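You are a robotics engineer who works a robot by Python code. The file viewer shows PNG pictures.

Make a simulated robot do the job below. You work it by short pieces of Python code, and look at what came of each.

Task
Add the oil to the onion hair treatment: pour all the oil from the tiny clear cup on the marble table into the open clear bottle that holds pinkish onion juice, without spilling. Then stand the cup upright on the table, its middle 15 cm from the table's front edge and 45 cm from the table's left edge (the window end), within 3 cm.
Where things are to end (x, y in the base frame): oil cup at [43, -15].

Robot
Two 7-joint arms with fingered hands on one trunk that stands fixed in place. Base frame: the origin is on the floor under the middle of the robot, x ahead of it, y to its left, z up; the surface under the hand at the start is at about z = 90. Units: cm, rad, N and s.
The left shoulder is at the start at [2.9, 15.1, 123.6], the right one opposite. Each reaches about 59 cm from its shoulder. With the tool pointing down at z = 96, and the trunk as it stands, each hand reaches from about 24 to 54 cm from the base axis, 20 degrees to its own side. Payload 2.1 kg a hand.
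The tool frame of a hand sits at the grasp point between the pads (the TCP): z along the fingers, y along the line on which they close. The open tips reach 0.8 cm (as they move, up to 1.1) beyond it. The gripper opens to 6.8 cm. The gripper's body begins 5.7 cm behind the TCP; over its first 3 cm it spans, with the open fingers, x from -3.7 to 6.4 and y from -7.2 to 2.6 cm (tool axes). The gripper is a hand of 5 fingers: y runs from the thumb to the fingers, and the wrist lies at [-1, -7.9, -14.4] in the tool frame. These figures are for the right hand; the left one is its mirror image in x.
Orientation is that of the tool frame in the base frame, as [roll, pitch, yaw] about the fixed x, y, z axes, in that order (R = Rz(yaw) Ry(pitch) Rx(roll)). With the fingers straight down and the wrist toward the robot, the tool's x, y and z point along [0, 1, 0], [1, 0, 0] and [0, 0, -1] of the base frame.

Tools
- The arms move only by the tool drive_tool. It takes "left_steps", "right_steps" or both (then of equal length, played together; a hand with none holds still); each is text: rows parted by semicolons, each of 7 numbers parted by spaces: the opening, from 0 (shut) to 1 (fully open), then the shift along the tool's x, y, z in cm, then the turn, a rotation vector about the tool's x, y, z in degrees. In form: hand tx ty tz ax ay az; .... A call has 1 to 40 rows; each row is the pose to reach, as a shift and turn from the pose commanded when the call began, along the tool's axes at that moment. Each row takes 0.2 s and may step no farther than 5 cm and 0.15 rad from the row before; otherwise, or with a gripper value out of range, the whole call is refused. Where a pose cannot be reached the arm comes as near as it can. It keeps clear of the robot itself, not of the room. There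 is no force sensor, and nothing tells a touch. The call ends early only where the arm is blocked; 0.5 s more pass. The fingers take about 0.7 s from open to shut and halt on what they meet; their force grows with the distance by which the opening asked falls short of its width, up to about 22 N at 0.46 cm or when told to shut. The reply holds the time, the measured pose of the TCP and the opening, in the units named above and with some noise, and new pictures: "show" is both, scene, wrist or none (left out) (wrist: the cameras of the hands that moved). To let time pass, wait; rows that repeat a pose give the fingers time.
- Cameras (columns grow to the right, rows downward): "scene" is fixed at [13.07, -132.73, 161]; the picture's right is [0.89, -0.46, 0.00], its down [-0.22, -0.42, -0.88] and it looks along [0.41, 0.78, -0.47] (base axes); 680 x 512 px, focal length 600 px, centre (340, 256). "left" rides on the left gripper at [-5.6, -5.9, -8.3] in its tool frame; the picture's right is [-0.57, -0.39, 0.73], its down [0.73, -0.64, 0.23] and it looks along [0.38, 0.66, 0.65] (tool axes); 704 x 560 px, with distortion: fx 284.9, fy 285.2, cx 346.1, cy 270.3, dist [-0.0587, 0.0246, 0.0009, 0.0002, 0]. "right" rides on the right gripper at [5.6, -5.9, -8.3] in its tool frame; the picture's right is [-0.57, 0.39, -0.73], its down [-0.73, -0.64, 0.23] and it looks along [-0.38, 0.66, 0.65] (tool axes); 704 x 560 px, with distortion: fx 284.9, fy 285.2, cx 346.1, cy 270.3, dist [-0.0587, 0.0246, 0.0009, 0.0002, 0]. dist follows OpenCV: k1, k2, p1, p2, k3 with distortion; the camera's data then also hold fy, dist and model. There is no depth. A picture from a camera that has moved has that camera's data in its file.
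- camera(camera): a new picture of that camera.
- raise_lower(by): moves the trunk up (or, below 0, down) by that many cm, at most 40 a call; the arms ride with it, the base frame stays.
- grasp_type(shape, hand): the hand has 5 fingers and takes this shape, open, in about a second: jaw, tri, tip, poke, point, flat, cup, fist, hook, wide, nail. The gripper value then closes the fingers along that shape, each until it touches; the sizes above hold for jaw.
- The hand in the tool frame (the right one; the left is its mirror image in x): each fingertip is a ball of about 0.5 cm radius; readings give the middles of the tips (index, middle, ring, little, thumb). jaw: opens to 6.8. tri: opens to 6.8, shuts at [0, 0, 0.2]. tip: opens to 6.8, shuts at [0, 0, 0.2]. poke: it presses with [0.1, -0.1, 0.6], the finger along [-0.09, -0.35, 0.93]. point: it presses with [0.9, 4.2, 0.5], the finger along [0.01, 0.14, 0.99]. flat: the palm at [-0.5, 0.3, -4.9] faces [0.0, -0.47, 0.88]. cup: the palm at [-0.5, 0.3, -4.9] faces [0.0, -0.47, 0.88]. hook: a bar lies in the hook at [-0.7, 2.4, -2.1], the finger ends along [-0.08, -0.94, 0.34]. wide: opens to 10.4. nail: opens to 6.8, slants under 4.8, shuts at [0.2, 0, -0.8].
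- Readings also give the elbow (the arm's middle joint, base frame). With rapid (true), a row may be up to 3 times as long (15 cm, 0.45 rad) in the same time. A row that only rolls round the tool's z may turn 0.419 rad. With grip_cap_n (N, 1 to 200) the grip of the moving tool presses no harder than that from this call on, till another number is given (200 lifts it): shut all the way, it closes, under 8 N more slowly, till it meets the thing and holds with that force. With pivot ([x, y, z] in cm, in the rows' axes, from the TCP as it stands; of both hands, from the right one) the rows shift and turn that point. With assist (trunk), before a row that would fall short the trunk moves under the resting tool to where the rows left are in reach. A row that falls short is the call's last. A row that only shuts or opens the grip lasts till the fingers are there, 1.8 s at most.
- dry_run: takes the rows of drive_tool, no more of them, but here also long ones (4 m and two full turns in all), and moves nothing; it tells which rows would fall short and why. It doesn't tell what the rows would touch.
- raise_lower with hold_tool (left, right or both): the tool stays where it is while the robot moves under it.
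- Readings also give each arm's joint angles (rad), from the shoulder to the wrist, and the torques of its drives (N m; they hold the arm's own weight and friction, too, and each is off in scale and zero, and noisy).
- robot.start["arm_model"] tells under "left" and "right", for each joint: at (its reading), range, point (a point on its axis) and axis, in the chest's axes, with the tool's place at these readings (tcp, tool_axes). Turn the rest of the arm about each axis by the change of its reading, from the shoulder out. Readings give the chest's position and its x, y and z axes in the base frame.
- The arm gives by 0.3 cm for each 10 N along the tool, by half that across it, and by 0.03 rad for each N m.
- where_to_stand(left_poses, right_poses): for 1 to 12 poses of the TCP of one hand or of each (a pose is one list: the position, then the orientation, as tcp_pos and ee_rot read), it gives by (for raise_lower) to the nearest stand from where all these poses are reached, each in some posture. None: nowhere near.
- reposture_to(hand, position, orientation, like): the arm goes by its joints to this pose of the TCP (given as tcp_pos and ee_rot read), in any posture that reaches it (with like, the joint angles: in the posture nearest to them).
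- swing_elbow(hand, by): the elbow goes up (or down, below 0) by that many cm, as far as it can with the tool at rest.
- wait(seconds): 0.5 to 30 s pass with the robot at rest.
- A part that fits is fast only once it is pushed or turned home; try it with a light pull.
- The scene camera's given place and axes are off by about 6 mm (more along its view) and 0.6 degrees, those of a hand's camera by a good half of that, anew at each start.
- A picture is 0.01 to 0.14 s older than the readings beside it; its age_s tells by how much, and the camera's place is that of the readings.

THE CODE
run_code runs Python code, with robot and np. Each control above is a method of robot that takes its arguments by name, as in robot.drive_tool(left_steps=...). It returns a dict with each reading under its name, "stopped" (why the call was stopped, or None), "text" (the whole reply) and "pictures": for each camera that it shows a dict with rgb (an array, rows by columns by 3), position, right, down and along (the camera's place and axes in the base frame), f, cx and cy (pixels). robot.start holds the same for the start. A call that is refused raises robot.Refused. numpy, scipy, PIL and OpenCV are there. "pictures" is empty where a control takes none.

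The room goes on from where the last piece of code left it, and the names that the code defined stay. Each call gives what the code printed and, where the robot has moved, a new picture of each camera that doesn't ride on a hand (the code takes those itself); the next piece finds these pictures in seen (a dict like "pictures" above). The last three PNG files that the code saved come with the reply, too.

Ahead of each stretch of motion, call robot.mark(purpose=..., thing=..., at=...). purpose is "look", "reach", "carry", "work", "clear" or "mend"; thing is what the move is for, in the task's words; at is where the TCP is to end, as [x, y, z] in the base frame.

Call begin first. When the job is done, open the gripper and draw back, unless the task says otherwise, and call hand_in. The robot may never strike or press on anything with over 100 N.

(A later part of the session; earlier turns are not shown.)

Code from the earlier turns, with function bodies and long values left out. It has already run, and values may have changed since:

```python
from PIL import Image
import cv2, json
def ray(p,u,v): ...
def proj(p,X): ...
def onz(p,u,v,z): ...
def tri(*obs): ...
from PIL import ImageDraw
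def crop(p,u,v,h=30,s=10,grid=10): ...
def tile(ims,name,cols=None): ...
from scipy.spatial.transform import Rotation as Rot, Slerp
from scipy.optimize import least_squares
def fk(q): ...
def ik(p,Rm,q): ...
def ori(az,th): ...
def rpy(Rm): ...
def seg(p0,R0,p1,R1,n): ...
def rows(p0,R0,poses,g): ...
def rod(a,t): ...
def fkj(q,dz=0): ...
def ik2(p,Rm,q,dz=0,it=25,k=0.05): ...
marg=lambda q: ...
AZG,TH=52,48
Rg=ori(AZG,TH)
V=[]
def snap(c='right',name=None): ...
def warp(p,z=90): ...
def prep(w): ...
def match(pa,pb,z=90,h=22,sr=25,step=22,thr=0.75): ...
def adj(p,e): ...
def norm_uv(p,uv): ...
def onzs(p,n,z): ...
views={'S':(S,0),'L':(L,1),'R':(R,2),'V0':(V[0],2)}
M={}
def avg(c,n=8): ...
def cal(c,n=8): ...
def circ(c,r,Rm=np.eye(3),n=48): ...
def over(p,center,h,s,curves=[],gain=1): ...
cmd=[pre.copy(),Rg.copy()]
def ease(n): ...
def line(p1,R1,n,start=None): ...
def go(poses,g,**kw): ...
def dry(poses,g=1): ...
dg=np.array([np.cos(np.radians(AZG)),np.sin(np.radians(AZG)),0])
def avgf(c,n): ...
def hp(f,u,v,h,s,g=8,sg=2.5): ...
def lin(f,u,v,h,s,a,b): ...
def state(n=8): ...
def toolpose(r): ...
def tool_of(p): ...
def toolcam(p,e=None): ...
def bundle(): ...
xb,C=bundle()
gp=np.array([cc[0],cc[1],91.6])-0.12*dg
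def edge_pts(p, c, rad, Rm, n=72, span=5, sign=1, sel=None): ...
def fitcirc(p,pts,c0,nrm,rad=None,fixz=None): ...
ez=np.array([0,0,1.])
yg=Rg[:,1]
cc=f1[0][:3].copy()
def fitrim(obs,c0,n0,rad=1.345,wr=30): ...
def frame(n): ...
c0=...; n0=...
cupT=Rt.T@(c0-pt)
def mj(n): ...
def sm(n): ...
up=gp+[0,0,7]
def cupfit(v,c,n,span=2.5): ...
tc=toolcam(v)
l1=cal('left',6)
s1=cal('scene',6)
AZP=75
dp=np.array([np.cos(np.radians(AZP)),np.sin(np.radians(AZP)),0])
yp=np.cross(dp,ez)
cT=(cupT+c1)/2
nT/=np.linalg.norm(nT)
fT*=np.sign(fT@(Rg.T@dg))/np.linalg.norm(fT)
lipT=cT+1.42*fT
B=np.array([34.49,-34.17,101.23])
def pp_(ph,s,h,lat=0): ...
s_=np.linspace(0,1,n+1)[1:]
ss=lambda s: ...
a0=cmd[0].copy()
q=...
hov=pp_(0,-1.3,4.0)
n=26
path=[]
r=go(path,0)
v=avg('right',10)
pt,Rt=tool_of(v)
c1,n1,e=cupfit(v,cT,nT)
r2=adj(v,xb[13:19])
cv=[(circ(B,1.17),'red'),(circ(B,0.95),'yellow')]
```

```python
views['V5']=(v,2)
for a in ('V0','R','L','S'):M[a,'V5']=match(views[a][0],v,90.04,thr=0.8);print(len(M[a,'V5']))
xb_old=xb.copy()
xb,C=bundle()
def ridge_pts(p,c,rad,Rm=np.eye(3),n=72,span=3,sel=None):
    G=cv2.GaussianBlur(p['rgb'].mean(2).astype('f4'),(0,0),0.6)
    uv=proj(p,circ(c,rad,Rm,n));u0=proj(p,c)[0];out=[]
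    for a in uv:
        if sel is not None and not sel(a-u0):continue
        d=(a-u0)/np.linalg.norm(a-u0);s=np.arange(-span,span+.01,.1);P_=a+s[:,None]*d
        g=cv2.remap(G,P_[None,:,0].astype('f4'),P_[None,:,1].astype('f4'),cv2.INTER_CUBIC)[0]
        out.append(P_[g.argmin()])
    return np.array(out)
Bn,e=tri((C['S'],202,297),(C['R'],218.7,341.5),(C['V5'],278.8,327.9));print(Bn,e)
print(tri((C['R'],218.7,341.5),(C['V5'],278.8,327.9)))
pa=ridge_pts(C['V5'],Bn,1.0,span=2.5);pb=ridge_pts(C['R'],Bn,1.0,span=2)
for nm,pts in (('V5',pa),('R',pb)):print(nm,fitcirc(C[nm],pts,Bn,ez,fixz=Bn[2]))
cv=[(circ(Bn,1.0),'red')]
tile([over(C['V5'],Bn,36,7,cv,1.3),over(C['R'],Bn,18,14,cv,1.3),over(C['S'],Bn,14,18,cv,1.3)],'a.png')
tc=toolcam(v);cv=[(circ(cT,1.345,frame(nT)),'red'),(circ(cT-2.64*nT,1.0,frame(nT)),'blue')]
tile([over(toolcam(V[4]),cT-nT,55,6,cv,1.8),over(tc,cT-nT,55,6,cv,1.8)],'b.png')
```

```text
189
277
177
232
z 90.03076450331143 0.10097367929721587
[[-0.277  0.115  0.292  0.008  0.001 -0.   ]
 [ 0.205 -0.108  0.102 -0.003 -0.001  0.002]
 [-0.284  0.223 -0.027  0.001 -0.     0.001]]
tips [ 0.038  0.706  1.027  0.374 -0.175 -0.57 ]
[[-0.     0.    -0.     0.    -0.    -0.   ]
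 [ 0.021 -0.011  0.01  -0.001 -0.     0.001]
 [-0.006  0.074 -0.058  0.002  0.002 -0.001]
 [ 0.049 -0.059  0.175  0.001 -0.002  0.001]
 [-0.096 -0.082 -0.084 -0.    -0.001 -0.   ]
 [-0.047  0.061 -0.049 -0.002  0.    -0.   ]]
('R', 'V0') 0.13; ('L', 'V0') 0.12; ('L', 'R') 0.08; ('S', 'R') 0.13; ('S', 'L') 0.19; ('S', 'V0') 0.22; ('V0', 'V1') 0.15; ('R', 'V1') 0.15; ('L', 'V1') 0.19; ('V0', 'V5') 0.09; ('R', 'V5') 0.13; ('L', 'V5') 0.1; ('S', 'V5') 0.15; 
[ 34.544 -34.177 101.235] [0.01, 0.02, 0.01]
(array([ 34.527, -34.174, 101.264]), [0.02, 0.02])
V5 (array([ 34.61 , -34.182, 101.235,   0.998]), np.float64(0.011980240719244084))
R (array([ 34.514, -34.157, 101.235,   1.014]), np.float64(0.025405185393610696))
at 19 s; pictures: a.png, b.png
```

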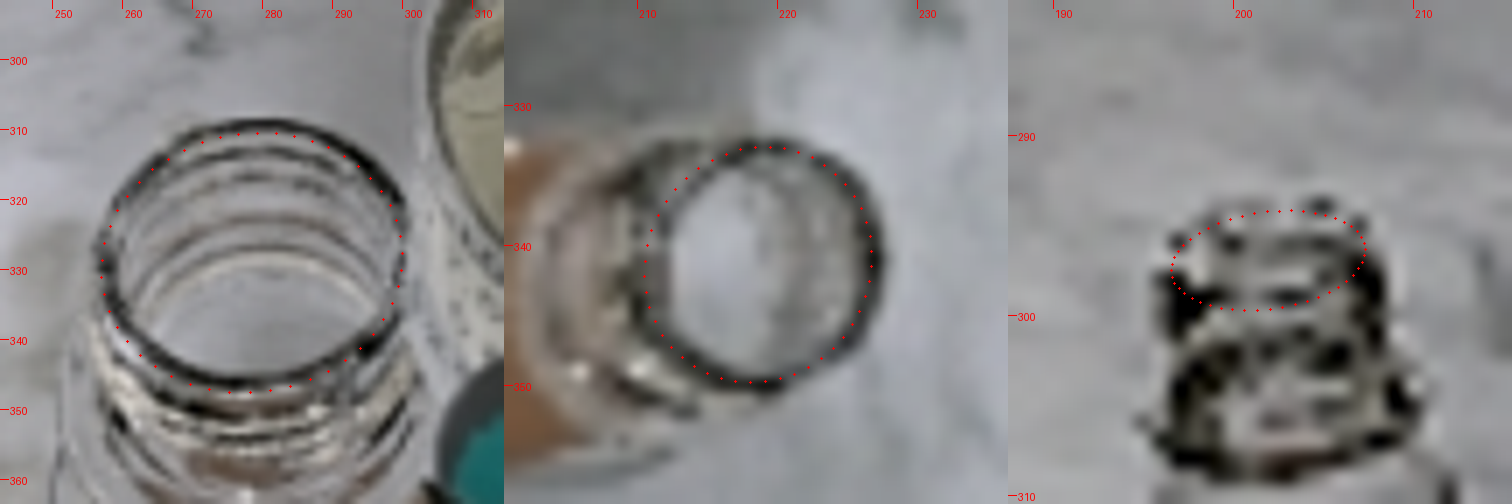

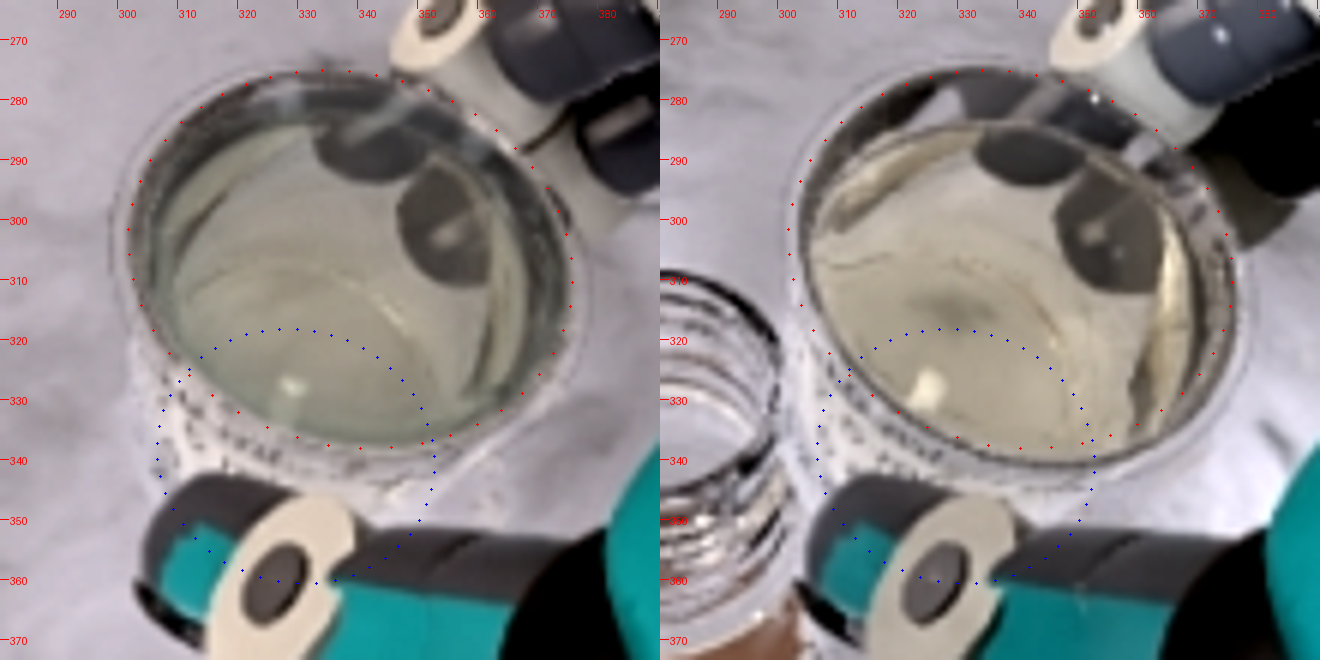

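```python
v=avg('right',12);tc=toolcam(v);pt,Rt=tool_of(v);print(pt-cmd[0])
def show_pts(p,center,h,s,ptsl,curves=[],gain=1.6):
    im=over(p,center,h,s,curves,gain);u,vv=np.round(proj(p,center)[0]).astype(int);d=ImageDraw.Draw(im)
    for a,b in (ptsl-[u-h-.5,vv-h-.5])*s:d.ellipse([a-1.5,b-1.5,a+1.5,b+1.5],fill='cyan')
    return im
c,n=c1.copy(),n1.copy()
for it in range(3):
    pts=edge_pts(tc,c,1.345,frame(n),span=2.5,sel=lambda a:not(a[0]>3 and a[1]<-8))
    c,n,e=fitrim([(tc,pts,1)],c,n)
print(c,n,e,'tilt d,y',np.degrees([(Rt@n)@dp,(Rt@n)@yp]))
print('earlier',cupfit(V[4],cT,nT))
im1=show_pts(tc,c,48,9,pts,[(circ(c,1.345,frame(n)),'red'),(circ(c,1.5,frame(n)),'orange'),(circ(c-2.64*n,1.0,frame(n)),'blue')])
im2=over(tc,c,48,9,[],1.8)
tile([im1,im2],'a.png')
```

```text
[ 0.166  0.09  -0.096]
[ 1.007 -0.398 -1.187] [ 0.532  0.015 -0.847] 0.007050819473577219 tilt d,y [-10.016   1.031]
earlier (array([ 0.979, -0.232, -0.974]), array([ 0.64 ,  0.   , -0.769]), np.float64(0.013398515345961148))
at 19 s; pictures: a.png
```

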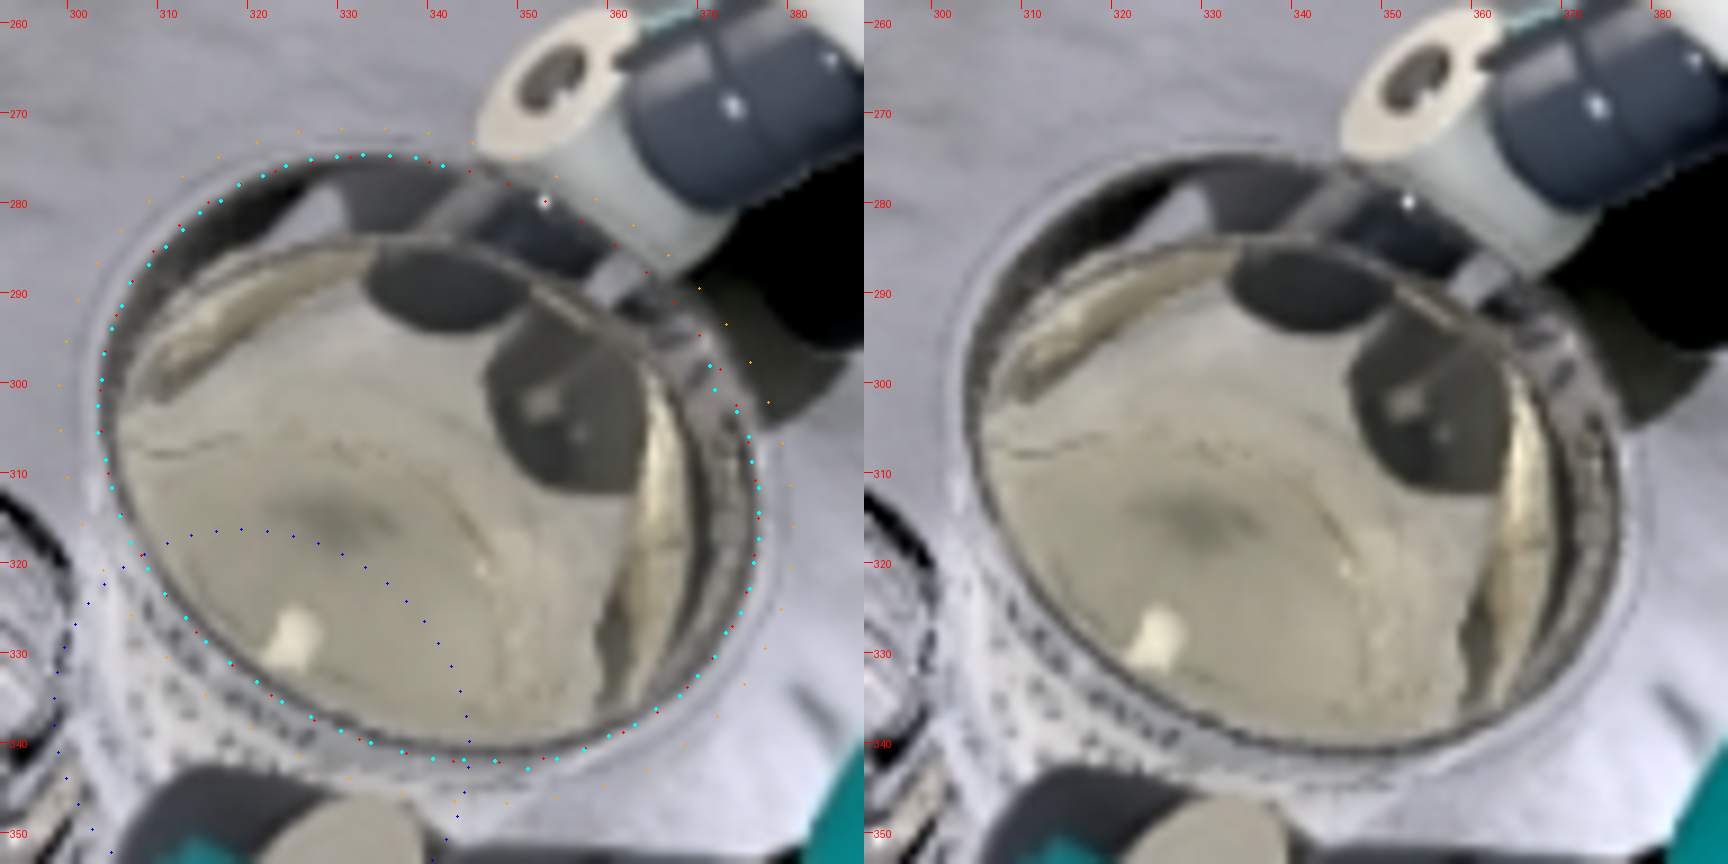

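```python
fr=avgf('right',20)
ims=[]
for f in (V[3]['rgb'].astype(float),V[4]['rgb'].astype(float),fr):
    ims.append(lin(f,340,315,48,6,110,215))
for f in (V[3]['rgb'].astype(float),V[4]['rgb'].astype(float),fr):
    ims.append(hp(f,340,315,48,6,6))
tile(ims,'a.png',3)
s1=cal('scene',8)
over(s1,B+[0,0,2],30,14,[(circ(Rt@c+pt,1.5,Rt@frame(n)),'red'),(circ(Rt@(c-2.64*n)+pt,1.0,Rt@frame(n)),'blue')],1.2).save('b.png')
```

```text
at 19 s; pictures: a.png, b.png
```

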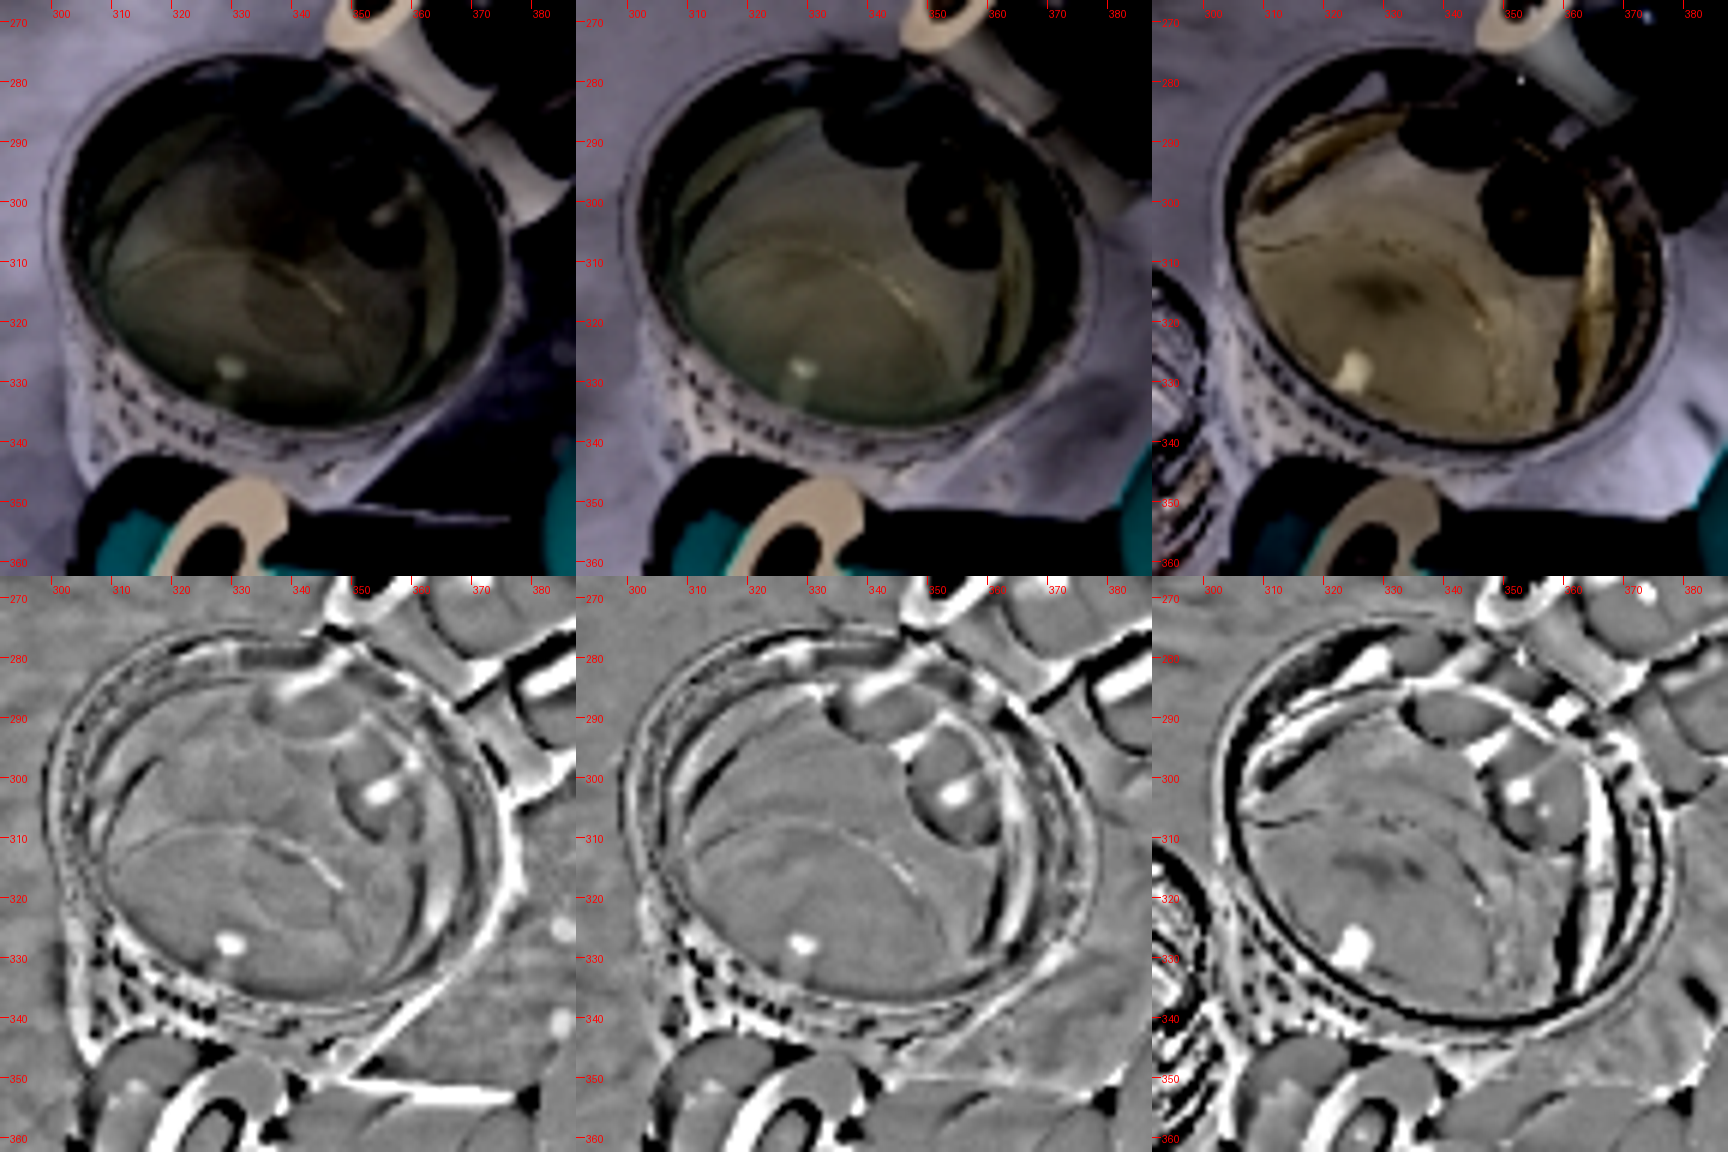

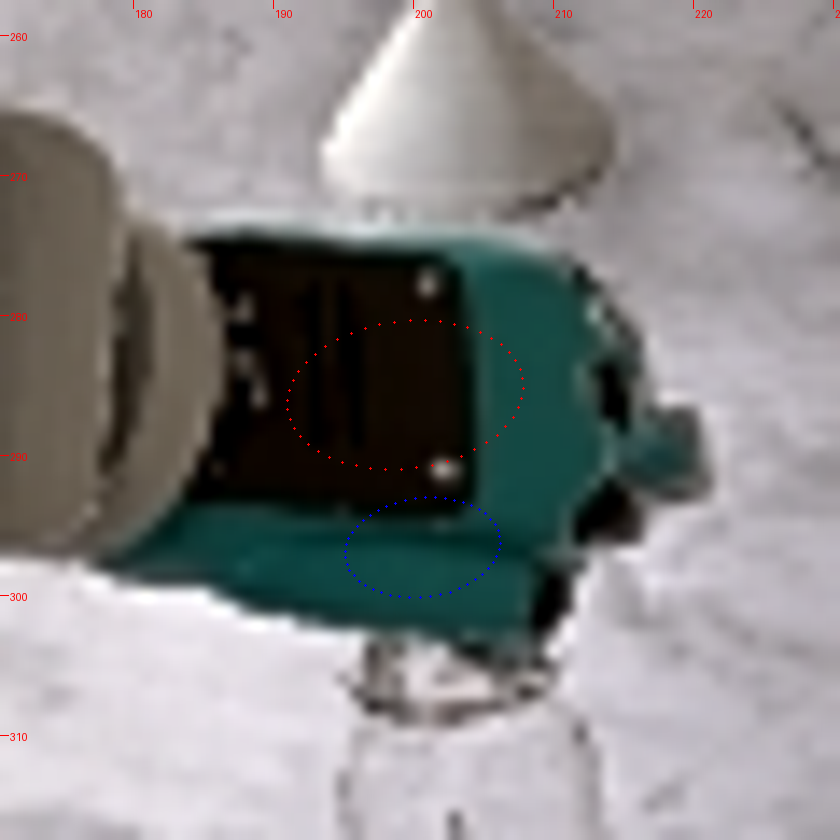

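```python
def wcrop(p,x0,x1,y0,y1,res=0.04,z=None):
    z=z or xb[0]
    X_,Y_=np.meshgrid(np.arange(x0,x1,res),np.arange(y0,y1,res));uv=proj(p,np.c_[X_.ravel(),Y_.ravel(),np.full(X_.size,z)])
    return Image.fromarray(cv2.remap(p['rgb'],uv[:,0].reshape(X_.shape).astype('f4'),uv[:,1].reshape(X_.shape).astype('f4'),cv2.INTER_CUBIC))
l1=cal('left',8);r2=adj(v,xb[13:19])
tile([wcrop(p,36,52,-30,-6,0.045) for p in (C['L'],l1,C['R'],r2)],'a.png')
tile([over(C['S'],[43,-18,90],40,8),over(s1,[43,-18,90],40,8)],'b.png')
```

```text
at 19 s; pictures: a.png, b.png
```

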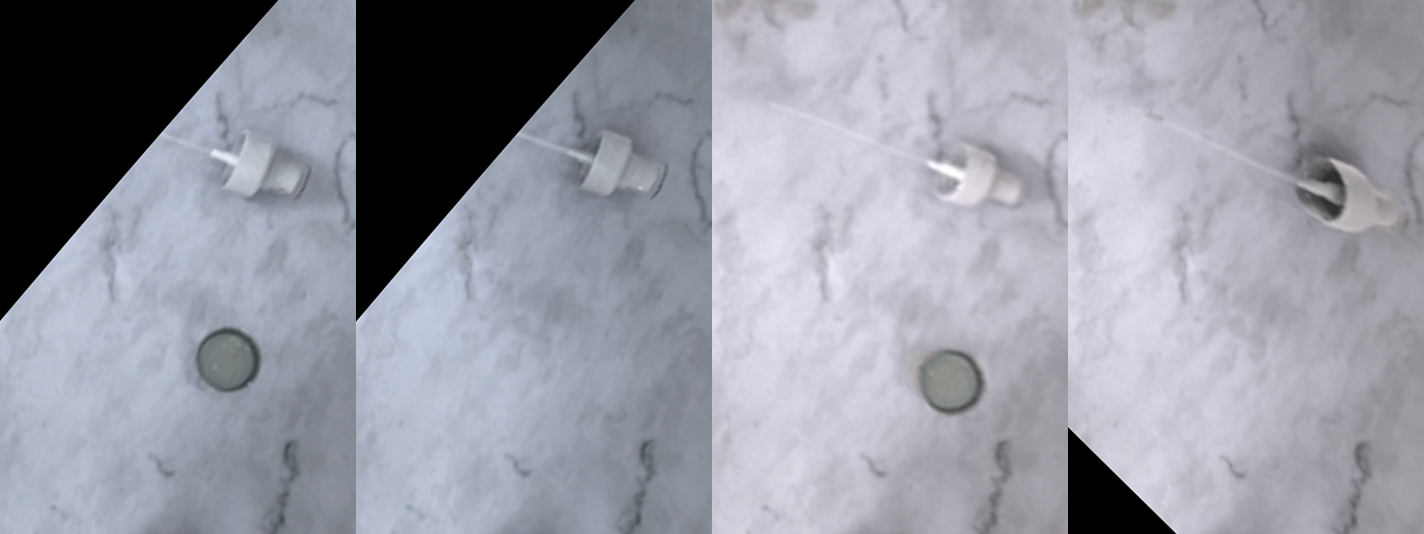

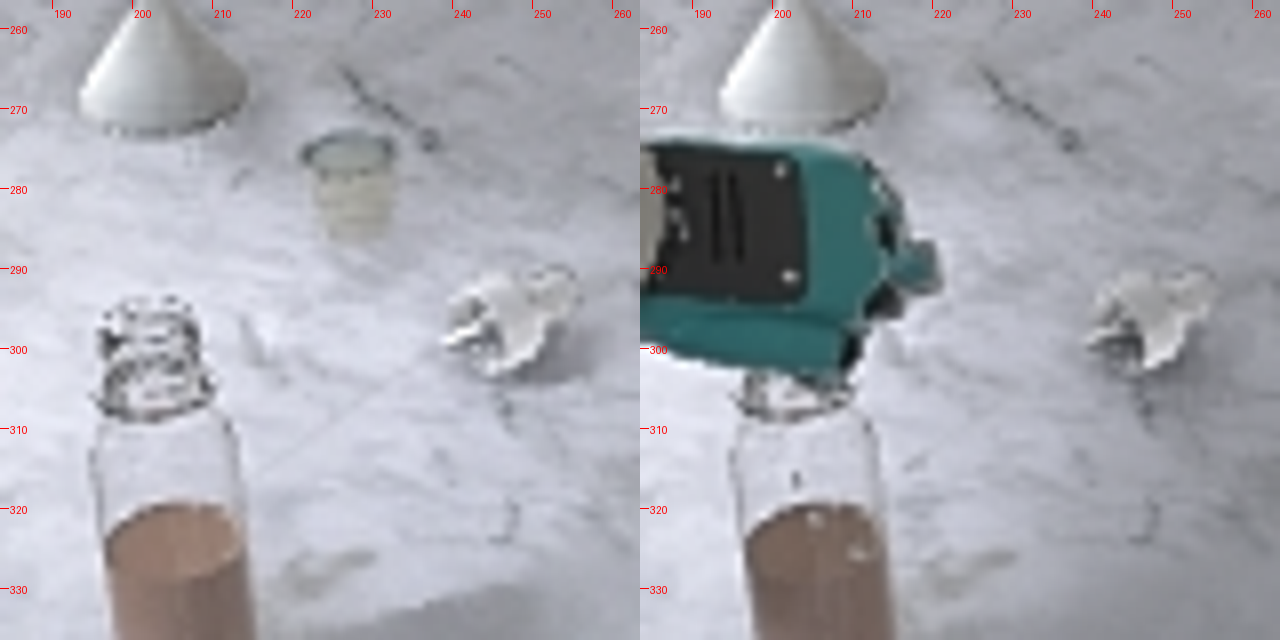

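```python
def true_tool(pc):
    # tool pose from a fully calibrated camera pose
    tc=toolcam(pc);Ct=np.stack([tc['right'],tc['down'],tc['along']],1)
    Rt=np.stack([pc['right'],pc['down'],pc['along']],1)@Ct.T;return pc['position']-Rt@tc['position'],Rt
ptt,Rtt=true_tool(C['V5']);print('true-cmd',ptt-cmd[0],np.degrees(Rot.from_matrix(Rtt@cmd[1].T).as_rotvec()))
B=np.array([34.57,-34.18,101.24]);OFF=0.7*(ptt-cmd[0])
cT=np.array([0.91,-0.29,-1.04]);nT=np.array([0.55,0.01,-0.835]);nT/=np.linalg.norm(nT)
def setcup(c,n):
    global cT,nT,fT,lipT,TH0
    cT,nT=np.array(c),np.array(n)/np.linalg.norm(n);fT=np.cross(nT,[0,1,0]);fT/=np.linalg.norm(fT)
    assert fT[0]>0
    lipT=cT+1.42*fT;TH0=np.degrees(np.arctan2(-nT[2],nT[0]))
setcup(cT,nT);print(lipT,TH0)
def pp_(ph,s,h,lat=0):
    Rm=ori(AZP,TH0+ph);return B-OFF+s*dp+h*ez+lat*yp-Rm@lipT,Rm
def lipstate(p,Rm):
    L_=p+Rm@lipT-B;n=Rm@nT;return np.array([np.degrees(np.arctan2(n@dp,n[2])),L_@dp,L_[2],L_@yp])
def clear(p,Rm):
    # least distance of the cup's wall to the bottle neck
    Fr=Rm@frame(nT);W=np.vstack([circ(p+Rm@(cT-t*2.64*nT),1.46-0.44*t,Fr,60) for t in np.linspace(0,1,20)]+[circ(p+Rm@cT,1.52,Fr,60)])-B
    rr=np.hypot(W[:,0],W[:,1]);z=W[:,2];d=9
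    for r0,z0 in [(1.08,0),(1.2,-0.25),(1.4,-1.2),(1.9,-2.2)]:
        d=min(d,np.hypot(np.maximum(rr-r0,0),np.maximum(z-z0,0)).min())
    return d
st=lipstate(cmd[0]+OFF,cmd[1]);print('now',st)
tgt=np.array([12,-0.62,2.15,0])
path=[pp_(*(st+(tgt-st)*s)) for s in sm(9)]
print([round(clear(p+OFF,Rm),2) for p,Rm in path])
robot.mark(purpose='work',thing='pour the oil into the open clear bottle',at=path[-1][0].tolist())
r=go(path,0,grip_cap_n=2.5)
def look(h=60,s=7,gain=1.6):
    global v,tc,r2,pt,Rt
    v=avg('right',8);V.append(v);tc=toolcam(v);r2=adj(v,xb[13:19]);pt,Rt=tool_of(v);print('tool-cmd',pt-cmd[0])
    cv=[(circ(Rt@cT+pt,1.345,Rt@frame(nT)),'red'),(circ(Rt@(cT-2.64*nT)+pt,1.0,Rt@frame(nT)),'blue'),(circ(B,1.0),'yellow')]
    ctr=Rt@(cT+0.8*fT-0.3*nT)+pt
    tile([over(r2,ctr,h,s,[],gain),over(r2,ctr,h,s,cv,gain)],'a.png')
look()
```

```text
true-cmd [ 0.066  0.115 -0.116] [ 0.201  0.244 -0.272]
[ 2.096 -0.29  -0.259] 56.627797615186246
now [-8.628 -1.327  4.089 -0.108]
[np.float64(1.38), np.float64(1.21), np.float64(0.98), np.float64(0.73), np.float64(0.52), np.float64(0.44), np.float64(0.35), np.float64(0.32), np.float64(0.31)]
stopped None t 21.4 tcp [34.17, -36.69, 102.49] err [0.007 0.039 0.024] [ 0.243  0.243 -0.169]
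w 1.87 [[0.61, 1.36, 0.27], [-0.43, 1.28, 0.22], [-1.61, -0.47, -4.03], [-2.43, -0.43, -4.43], [0.02, -1.6, 0.17]] q [0.037, 1.487, -0.255, 1.496, 1.789, -0.613, 0.159] elbow [5.13, -36.74, 121.28]
tool-cmd [ 0.116  0.063 -0.054]
at 22 s; pictures: scene, a.png
```

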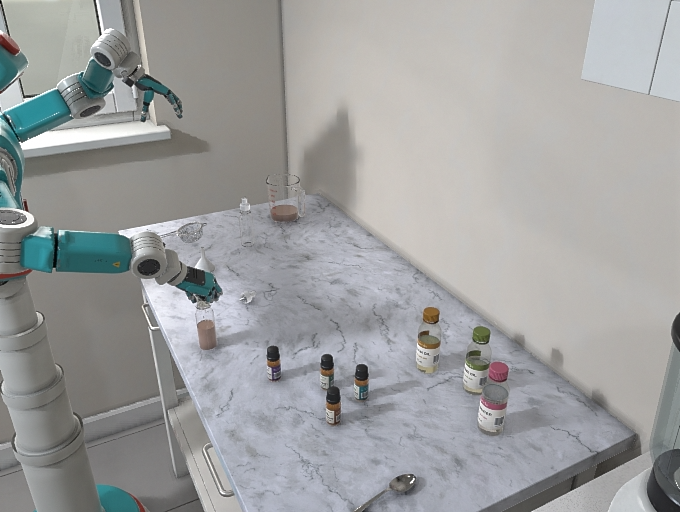

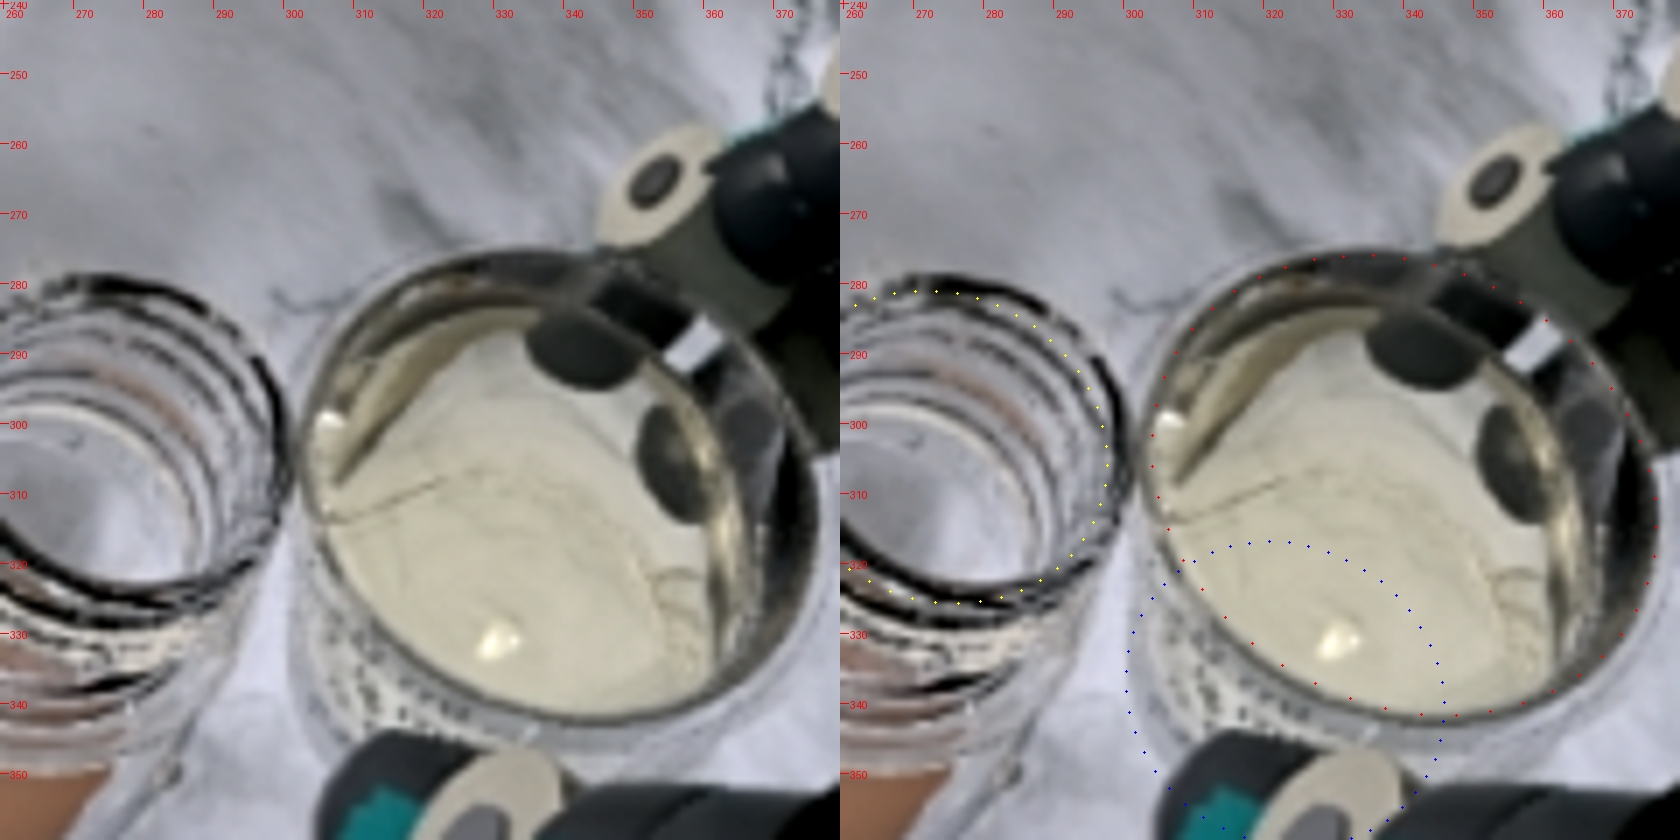

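```python
def refine_view(v,refs=('V5','R','V0')):
    p0_=adj(v,xb[13:19]);A=[];b=[]
    for a in refs:
        m=match(C[a],p0_,xb[0],thr=0.8)
        if len(m):A.append(onzs(C[a],norm_uv(C[a],m[:,:2]),xb[0]));b.append(m[:,2:])
    A=np.vstack(A);b=np.vstack(b);sig=np.r_[[.1]*3,[.003]*3]
    s=least_squares(lambda e:np.r_[((proj(adj(p0_,e),A)-b)/0.7).ravel(),e/sig],np.zeros(6),loss='cauchy',x_scale=sig)
    print('view corr',s.x,len(A),np.median(np.abs(s.fun)))
    return adj(p0_,s.x)
pc=refine_view(v);ptt,Rtt=true_tool(pc);print('true-cmd',ptt-cmd[0])
pa=ridge_pts(pc,B,1.0,span=2.5);print('mouth',fitcirc(pc,pa,B,ez,fixz=B[2]),fitcirc(pc,pa,B,ez,rad=1.0))
def cupfit2(v,c,n,rad=1.345):
    tc=toolcam(v)
    for it in range(4):
        pts=edge_pts(tc,c,rad,frame(n),span=2.5,sel=lambda a:not(a[0]>3 and a[1]<-8))
        c,n,e=fitrim([(tc,pts,1)],c,n,rad=rad)
    return c,n,e,pts
for vv in (V[5],v):
    c,n,e,pts=cupfit2(vv,cT,nT,1.37);print(c,n,e,np.degrees(np.arctan2(-n[2],n[0])),np.degrees(n[1]))
show_pts(tc,c,55,9,pts,[(circ(c,1.37,frame(n)),'red'),(circ(c,1.5,frame(n)),'orange'),(circ(c-2.64*n,1.0,frame(n)),'blue')],1.8).save('a.png')
Image.fromarray(v['rgb']).save('r.png')
```

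```text
view corr [-0.035  0.032 -0.029 -0.    -0.002 -0.001] 539 0.08773999728459461
true-cmd [ 0.059  0.103 -0.074]
mouth (array([ 34.593, -34.24 , 101.24 ,   1.   ]), np.float64(0.014909828781421663)) (array([ 34.582, -34.237, 101.261,   0.999]), np.float64(0.014520278100739747))
[ 0.92  -0.291 -1.058] [ 0.532  0.011 -0.847] 0.0076435796035363435 57.85260968731878 0.6072524701585663
[ 0.917 -0.328 -1.025] [ 0.545 -0.044 -0.837] 0.007092697885980992 56.92630958956885 -2.549402535484846
at 22 s; pictures: a.png, r.png
```

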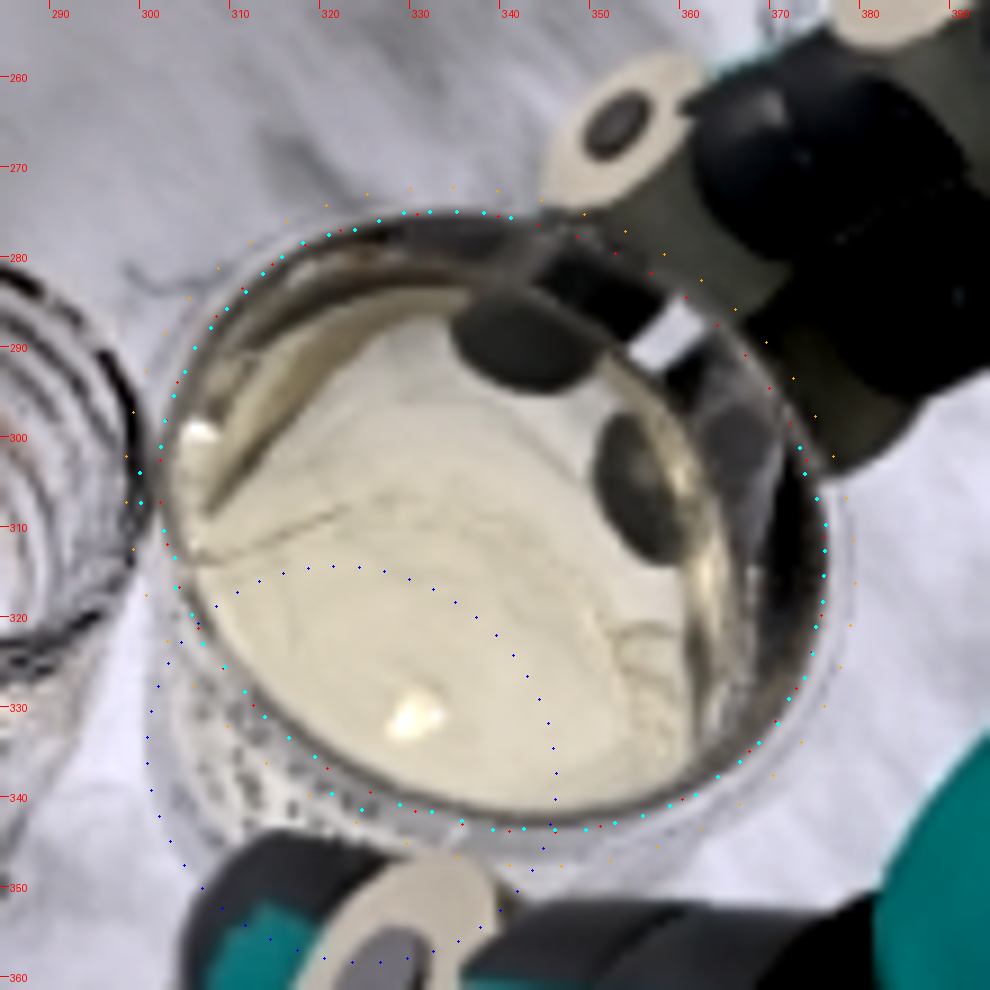

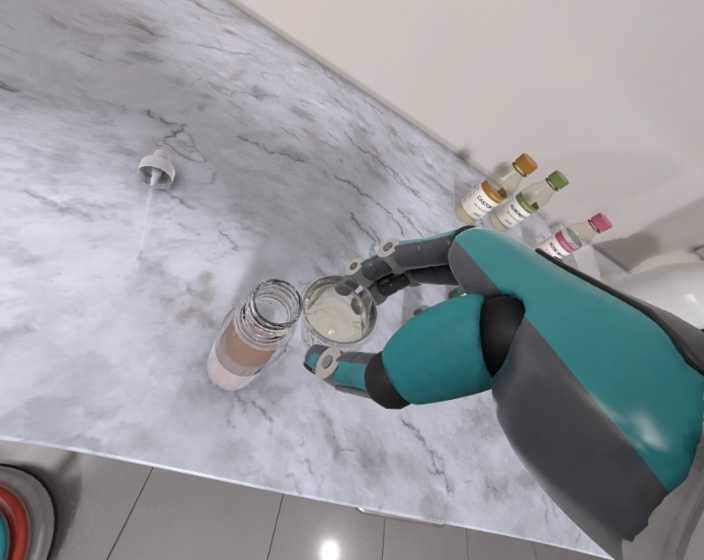

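```python
B=np.array([34.58,-34.22,101.25]);OFF=np.array([0.06,0.09,-0.07])
def setcup(c,n):
    global cT,nT,fT,lipT,FT
    cT,nT=np.array(c),np.array(n)/np.linalg.norm(n);fT=np.cross(nT,[0,1,0]);fT/=np.linalg.norm(fT)
    lipT=cT+1.42*fT;FT=np.stack([fT,np.cross(nT,fT),nT],1)
setcup(c,[0.545,-0.04,-0.837])
def pp_(ph,s,h,lat=0):
    a=np.radians(ph);f=np.cos(a)*dp-np.sin(a)*ez;n=np.sin(a)*dp+np.cos(a)*ez
    Rm=np.stack([f,np.cross(n,f),n],1)@FT.T;return B-OFF+s*dp+h*ez+lat*yp-Rm@lipT,Rm
sf=lambda ph:np.interp(ph,[12,20,40,70,100],[-0.58,-0.53,-0.42,-0.32,-0.2])
from scipy.optimize import brentq
PH=np.arange(10,125,5);HH=[]
for ph in PH:
    def g(h):p,Rm=pp_(ph,sf(ph),h);return clear(p+OFF,Rm)-0.3
    HH.append(max(0.5,brentq(g,0.05,4)))
print(np.c_[PH,HH].T);hf=lambda ph:np.interp(ph,PH,HH)
st=lipstate(cmd[0]+OFF,cmd[1]);print('now',st)
phs=np.r_[13,14.5,np.linspace(16,50,24)]
path=[]
for k,ph in enumerate(phs):
    p,Rm=pp_(ph,sf(ph),hf(ph))
    if k<2:p,Rm=seg(cmd[0],cmd[1],p,Rm,3)[k]
    path.append((p,Rm))
print([round(float(clear(p+OFF,Rm)),2) for p,Rm in path])
dry(path+[pp_(ph,sf(ph),hf(ph)) for ph in (60,70,80,90,100,105,110,115)],0)
```

```text
[[ 10.     15.     20.     25.     30.     35.     40.     45.     50.
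   55.     60.     65.     70.     75.     80.     85.     90.     95.
  100.    105.    110.    115.    120.   ]
 [  2.47    1.968   1.66    1.438   1.264   1.128   1.008   0.895   0.802
    0.713   0.628   0.558   0.5     0.5     0.5     0.5     0.5     0.5
    0.5     0.5     0.5     0.5     0.5  ]]
now [11.697 -0.558  2.147 -0.047]
[0.26, 0.28, 0.31, 0.31, 0.31, 0.3, 0.31, 0.3, 0.3, 0.31, 0.3, 0.3, 0.3, 0.3, 0.3, 0.3, 0.3, 0.31, 0.3, 0.3, 0.3, 0.3, 0.3, 0.3, 0.3, 0.3]
every row is in reach
right fingertips at the last pose, as now bent (base frame): [[35.9, -35.7, 103.2], [35.7, -35.7, 104.4], [35.3, -31.4, 106.0], [35.3, -31.1, 106.8], [33.0, -34.8, 103.8]]
at 22 s; pictures: scene
```

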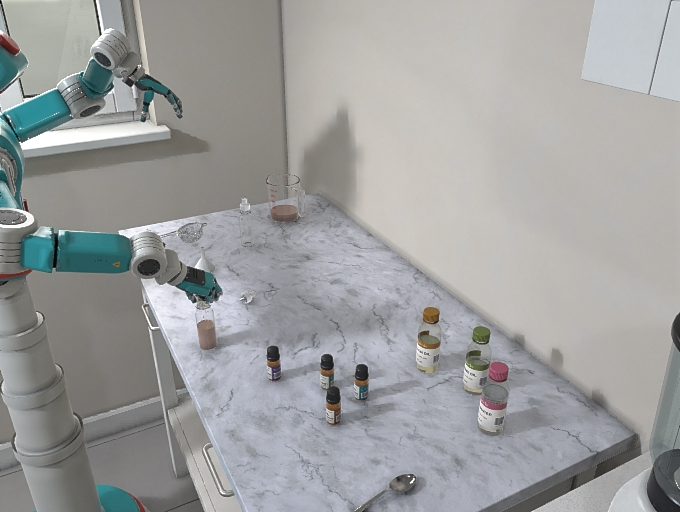

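```python
robot.mark(purpose='work',thing='pour the oil into the open clear bottle',at=path[-1][0].tolist())
r=go(path,0,show='wrist')
w=r['pictures']['right'];crop(w,305,305,75,6).save('b.png')
look(70,6,1.4)
Image.fromarray(v['rgb']).save('r.png')
```

```text
stopped None t 28.1 tcp [34.25, -36.8, 102.54] err [ 0.109 -0.02   0.051] [ 0.173 -0.182  0.086]
w 1.87 [[0.61, 1.36, 0.27], [-0.43, 1.28, 0.22], [-1.61, -0.47, -4.03], [-2.43, -0.43, -4.43], [0.02, -1.6, 0.17]] q [0.407, 1.288, -0.454, 1.798, 0.695, -1.22, 0.644] elbow [7.34, -35.59, 117.73]
tool-cmd [-0.029 -0.076 -0.091]
at 30 s; pictures: scene, b.png, a.png, r.png
```

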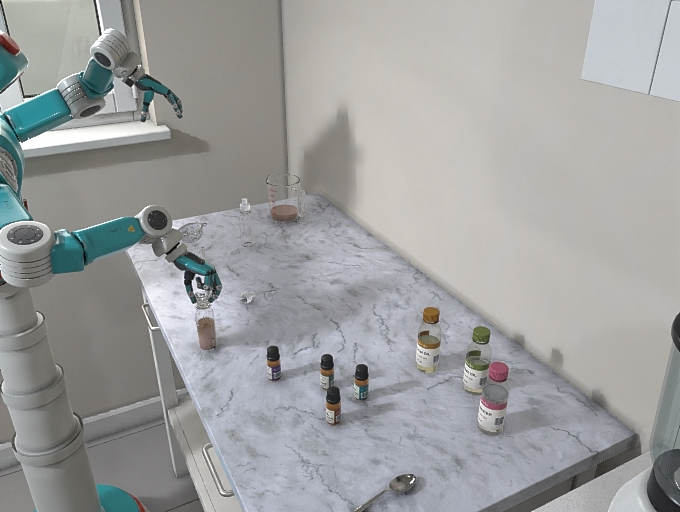

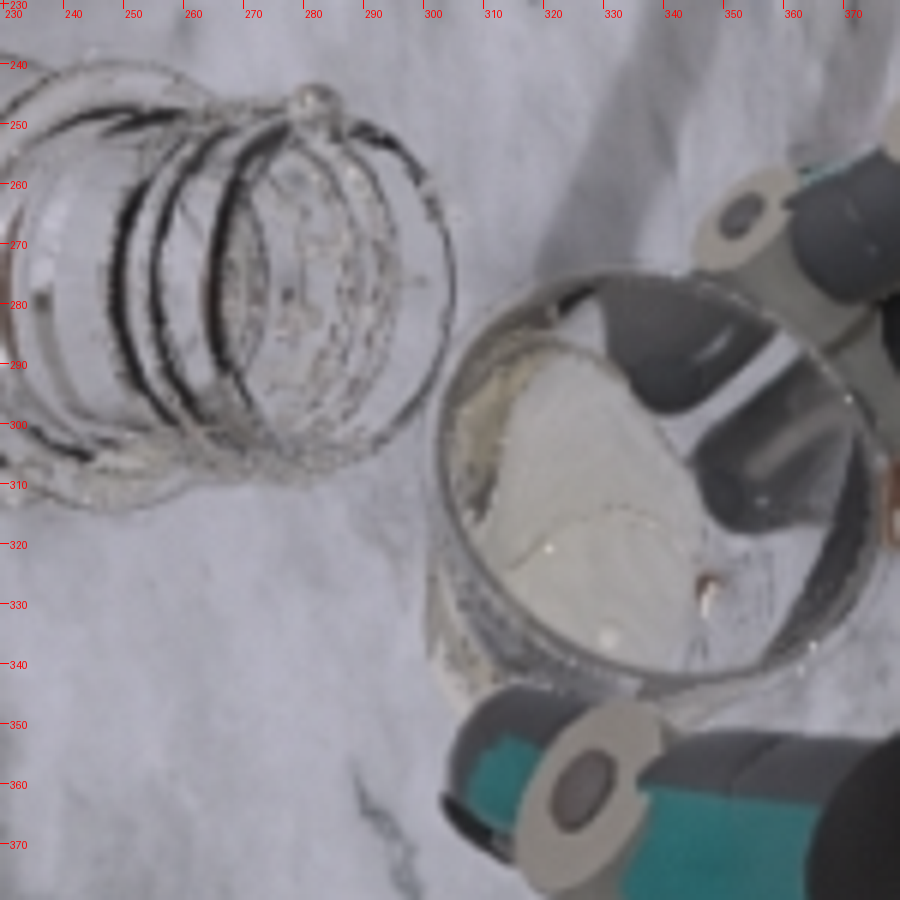

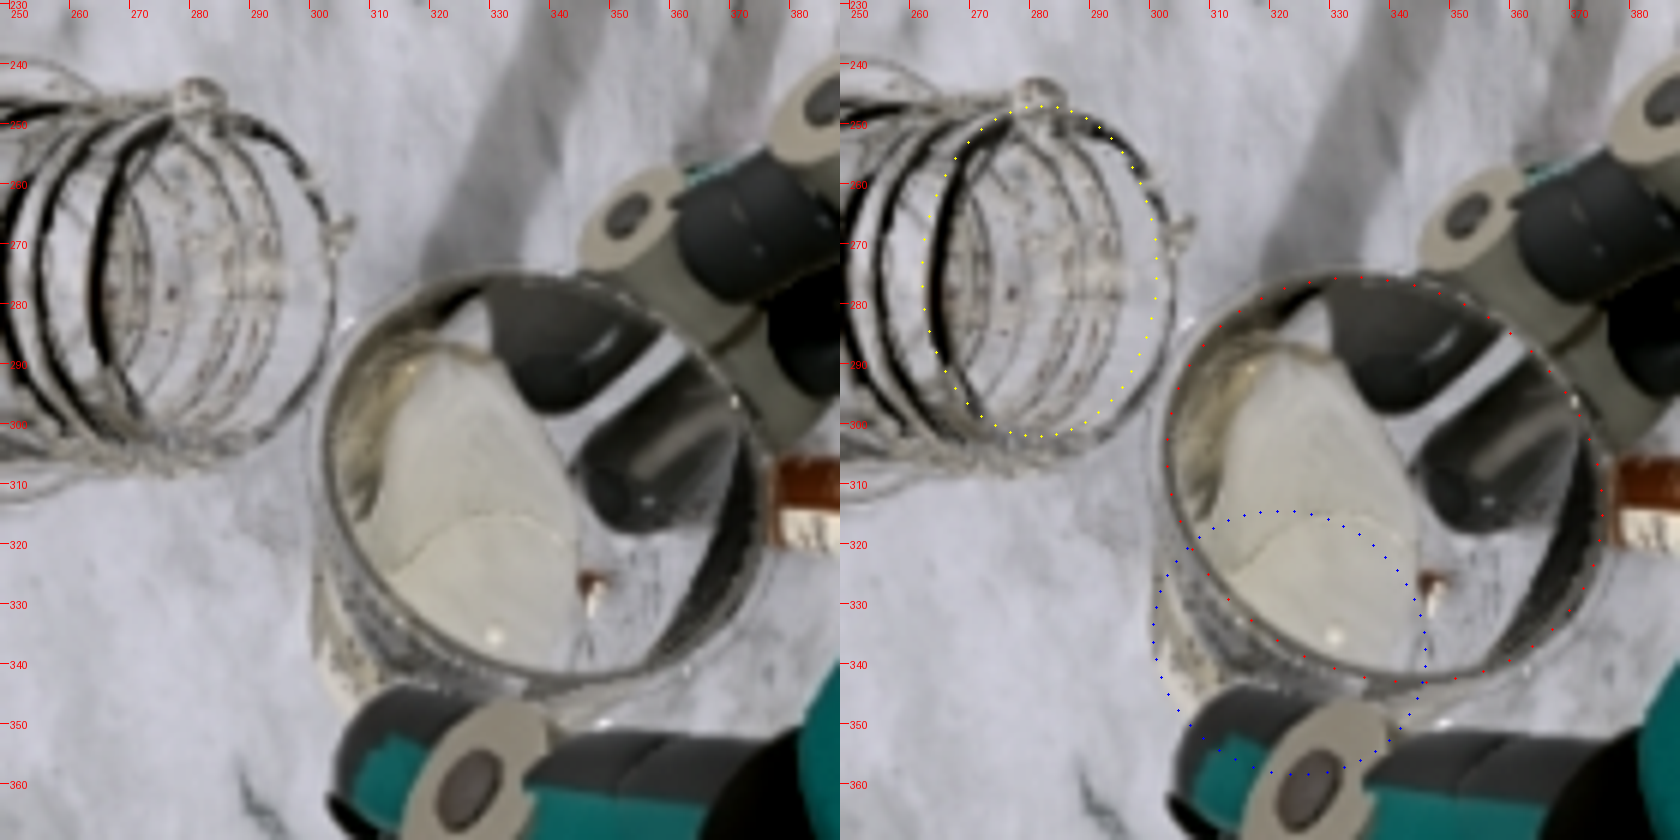

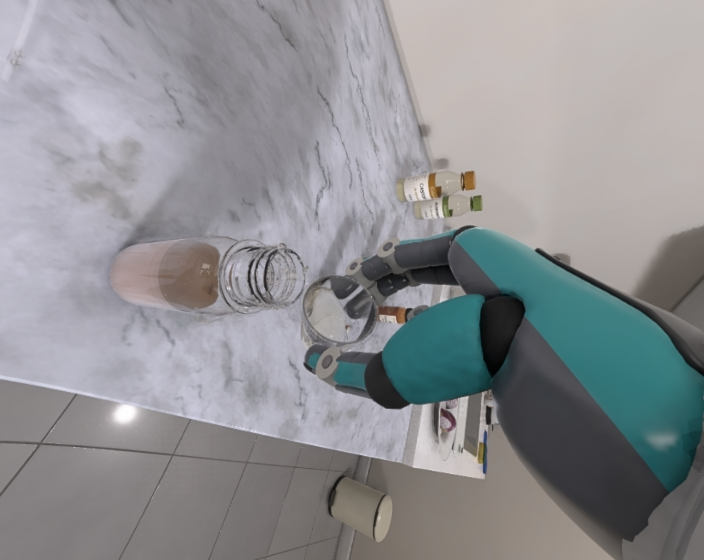

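```python
pc=refine_view(v);ptt,Rtt=true_tool(pc);print('true-cmd',ptt-cmd[0])
pa=ridge_pts(pc,B,1.0,span=2.5);fm=fitcirc(pc,pa,B,ez,fixz=B[2]);print('mouth',fm,fitcirc(pc,pa,B,ez,rad=1.0))
for uv in [(281.7,246.5),(304.5,269)]:
    D=onz(pc,*uv,B[2]+0.1)-B;print('drop d,y',D@dp,D@yp)
c,n,e,pts=cupfit2(v,cT,nT,1.37);print(c,n,e,np.degrees(np.arctan2(-n[2],n[0])),np.degrees(n[1]))
print('lip',lipstate(ptt,Rtt))
s1=cal('scene',10)
tile([over(C['S'],B-[0,0,4.5],42,8),over(s1,B-[0,0,4.5],42,8)],'a.png')
crop(v,215,275,115,5,20).save('b.png')
tile([wcrop(p,28,44,-42,-26,0.035) for p in (C['R'],C['V5'],pc)],'c.png')
```

```text
view corr [-0.055 -0.026 -0.018  0.002  0.003  0.001] 254 0.124809421517073
true-cmd [-0.004 -0.029 -0.106]
mouth (array([ 34.604, -34.302, 101.25 ,   1.022]), np.float64(0.020547086638558754)) (array([ 34.509, -34.149, 101.422,   0.999]), np.float64(0.019514961454474955))
drop d,y 0.9472420430387501 0.5228144906258244
drop d,y -0.48536178853293227 0.9434004041712882
[ 0.928 -0.348 -1.043] [ 0.539 -0.022 -0.842] 0.011442025291898417 57.39640113465416 -1.2653048040358517
lip [49.784 -0.518  0.772 -0.038]
at 31 s; pictures: a.png, b.png, c.png
```

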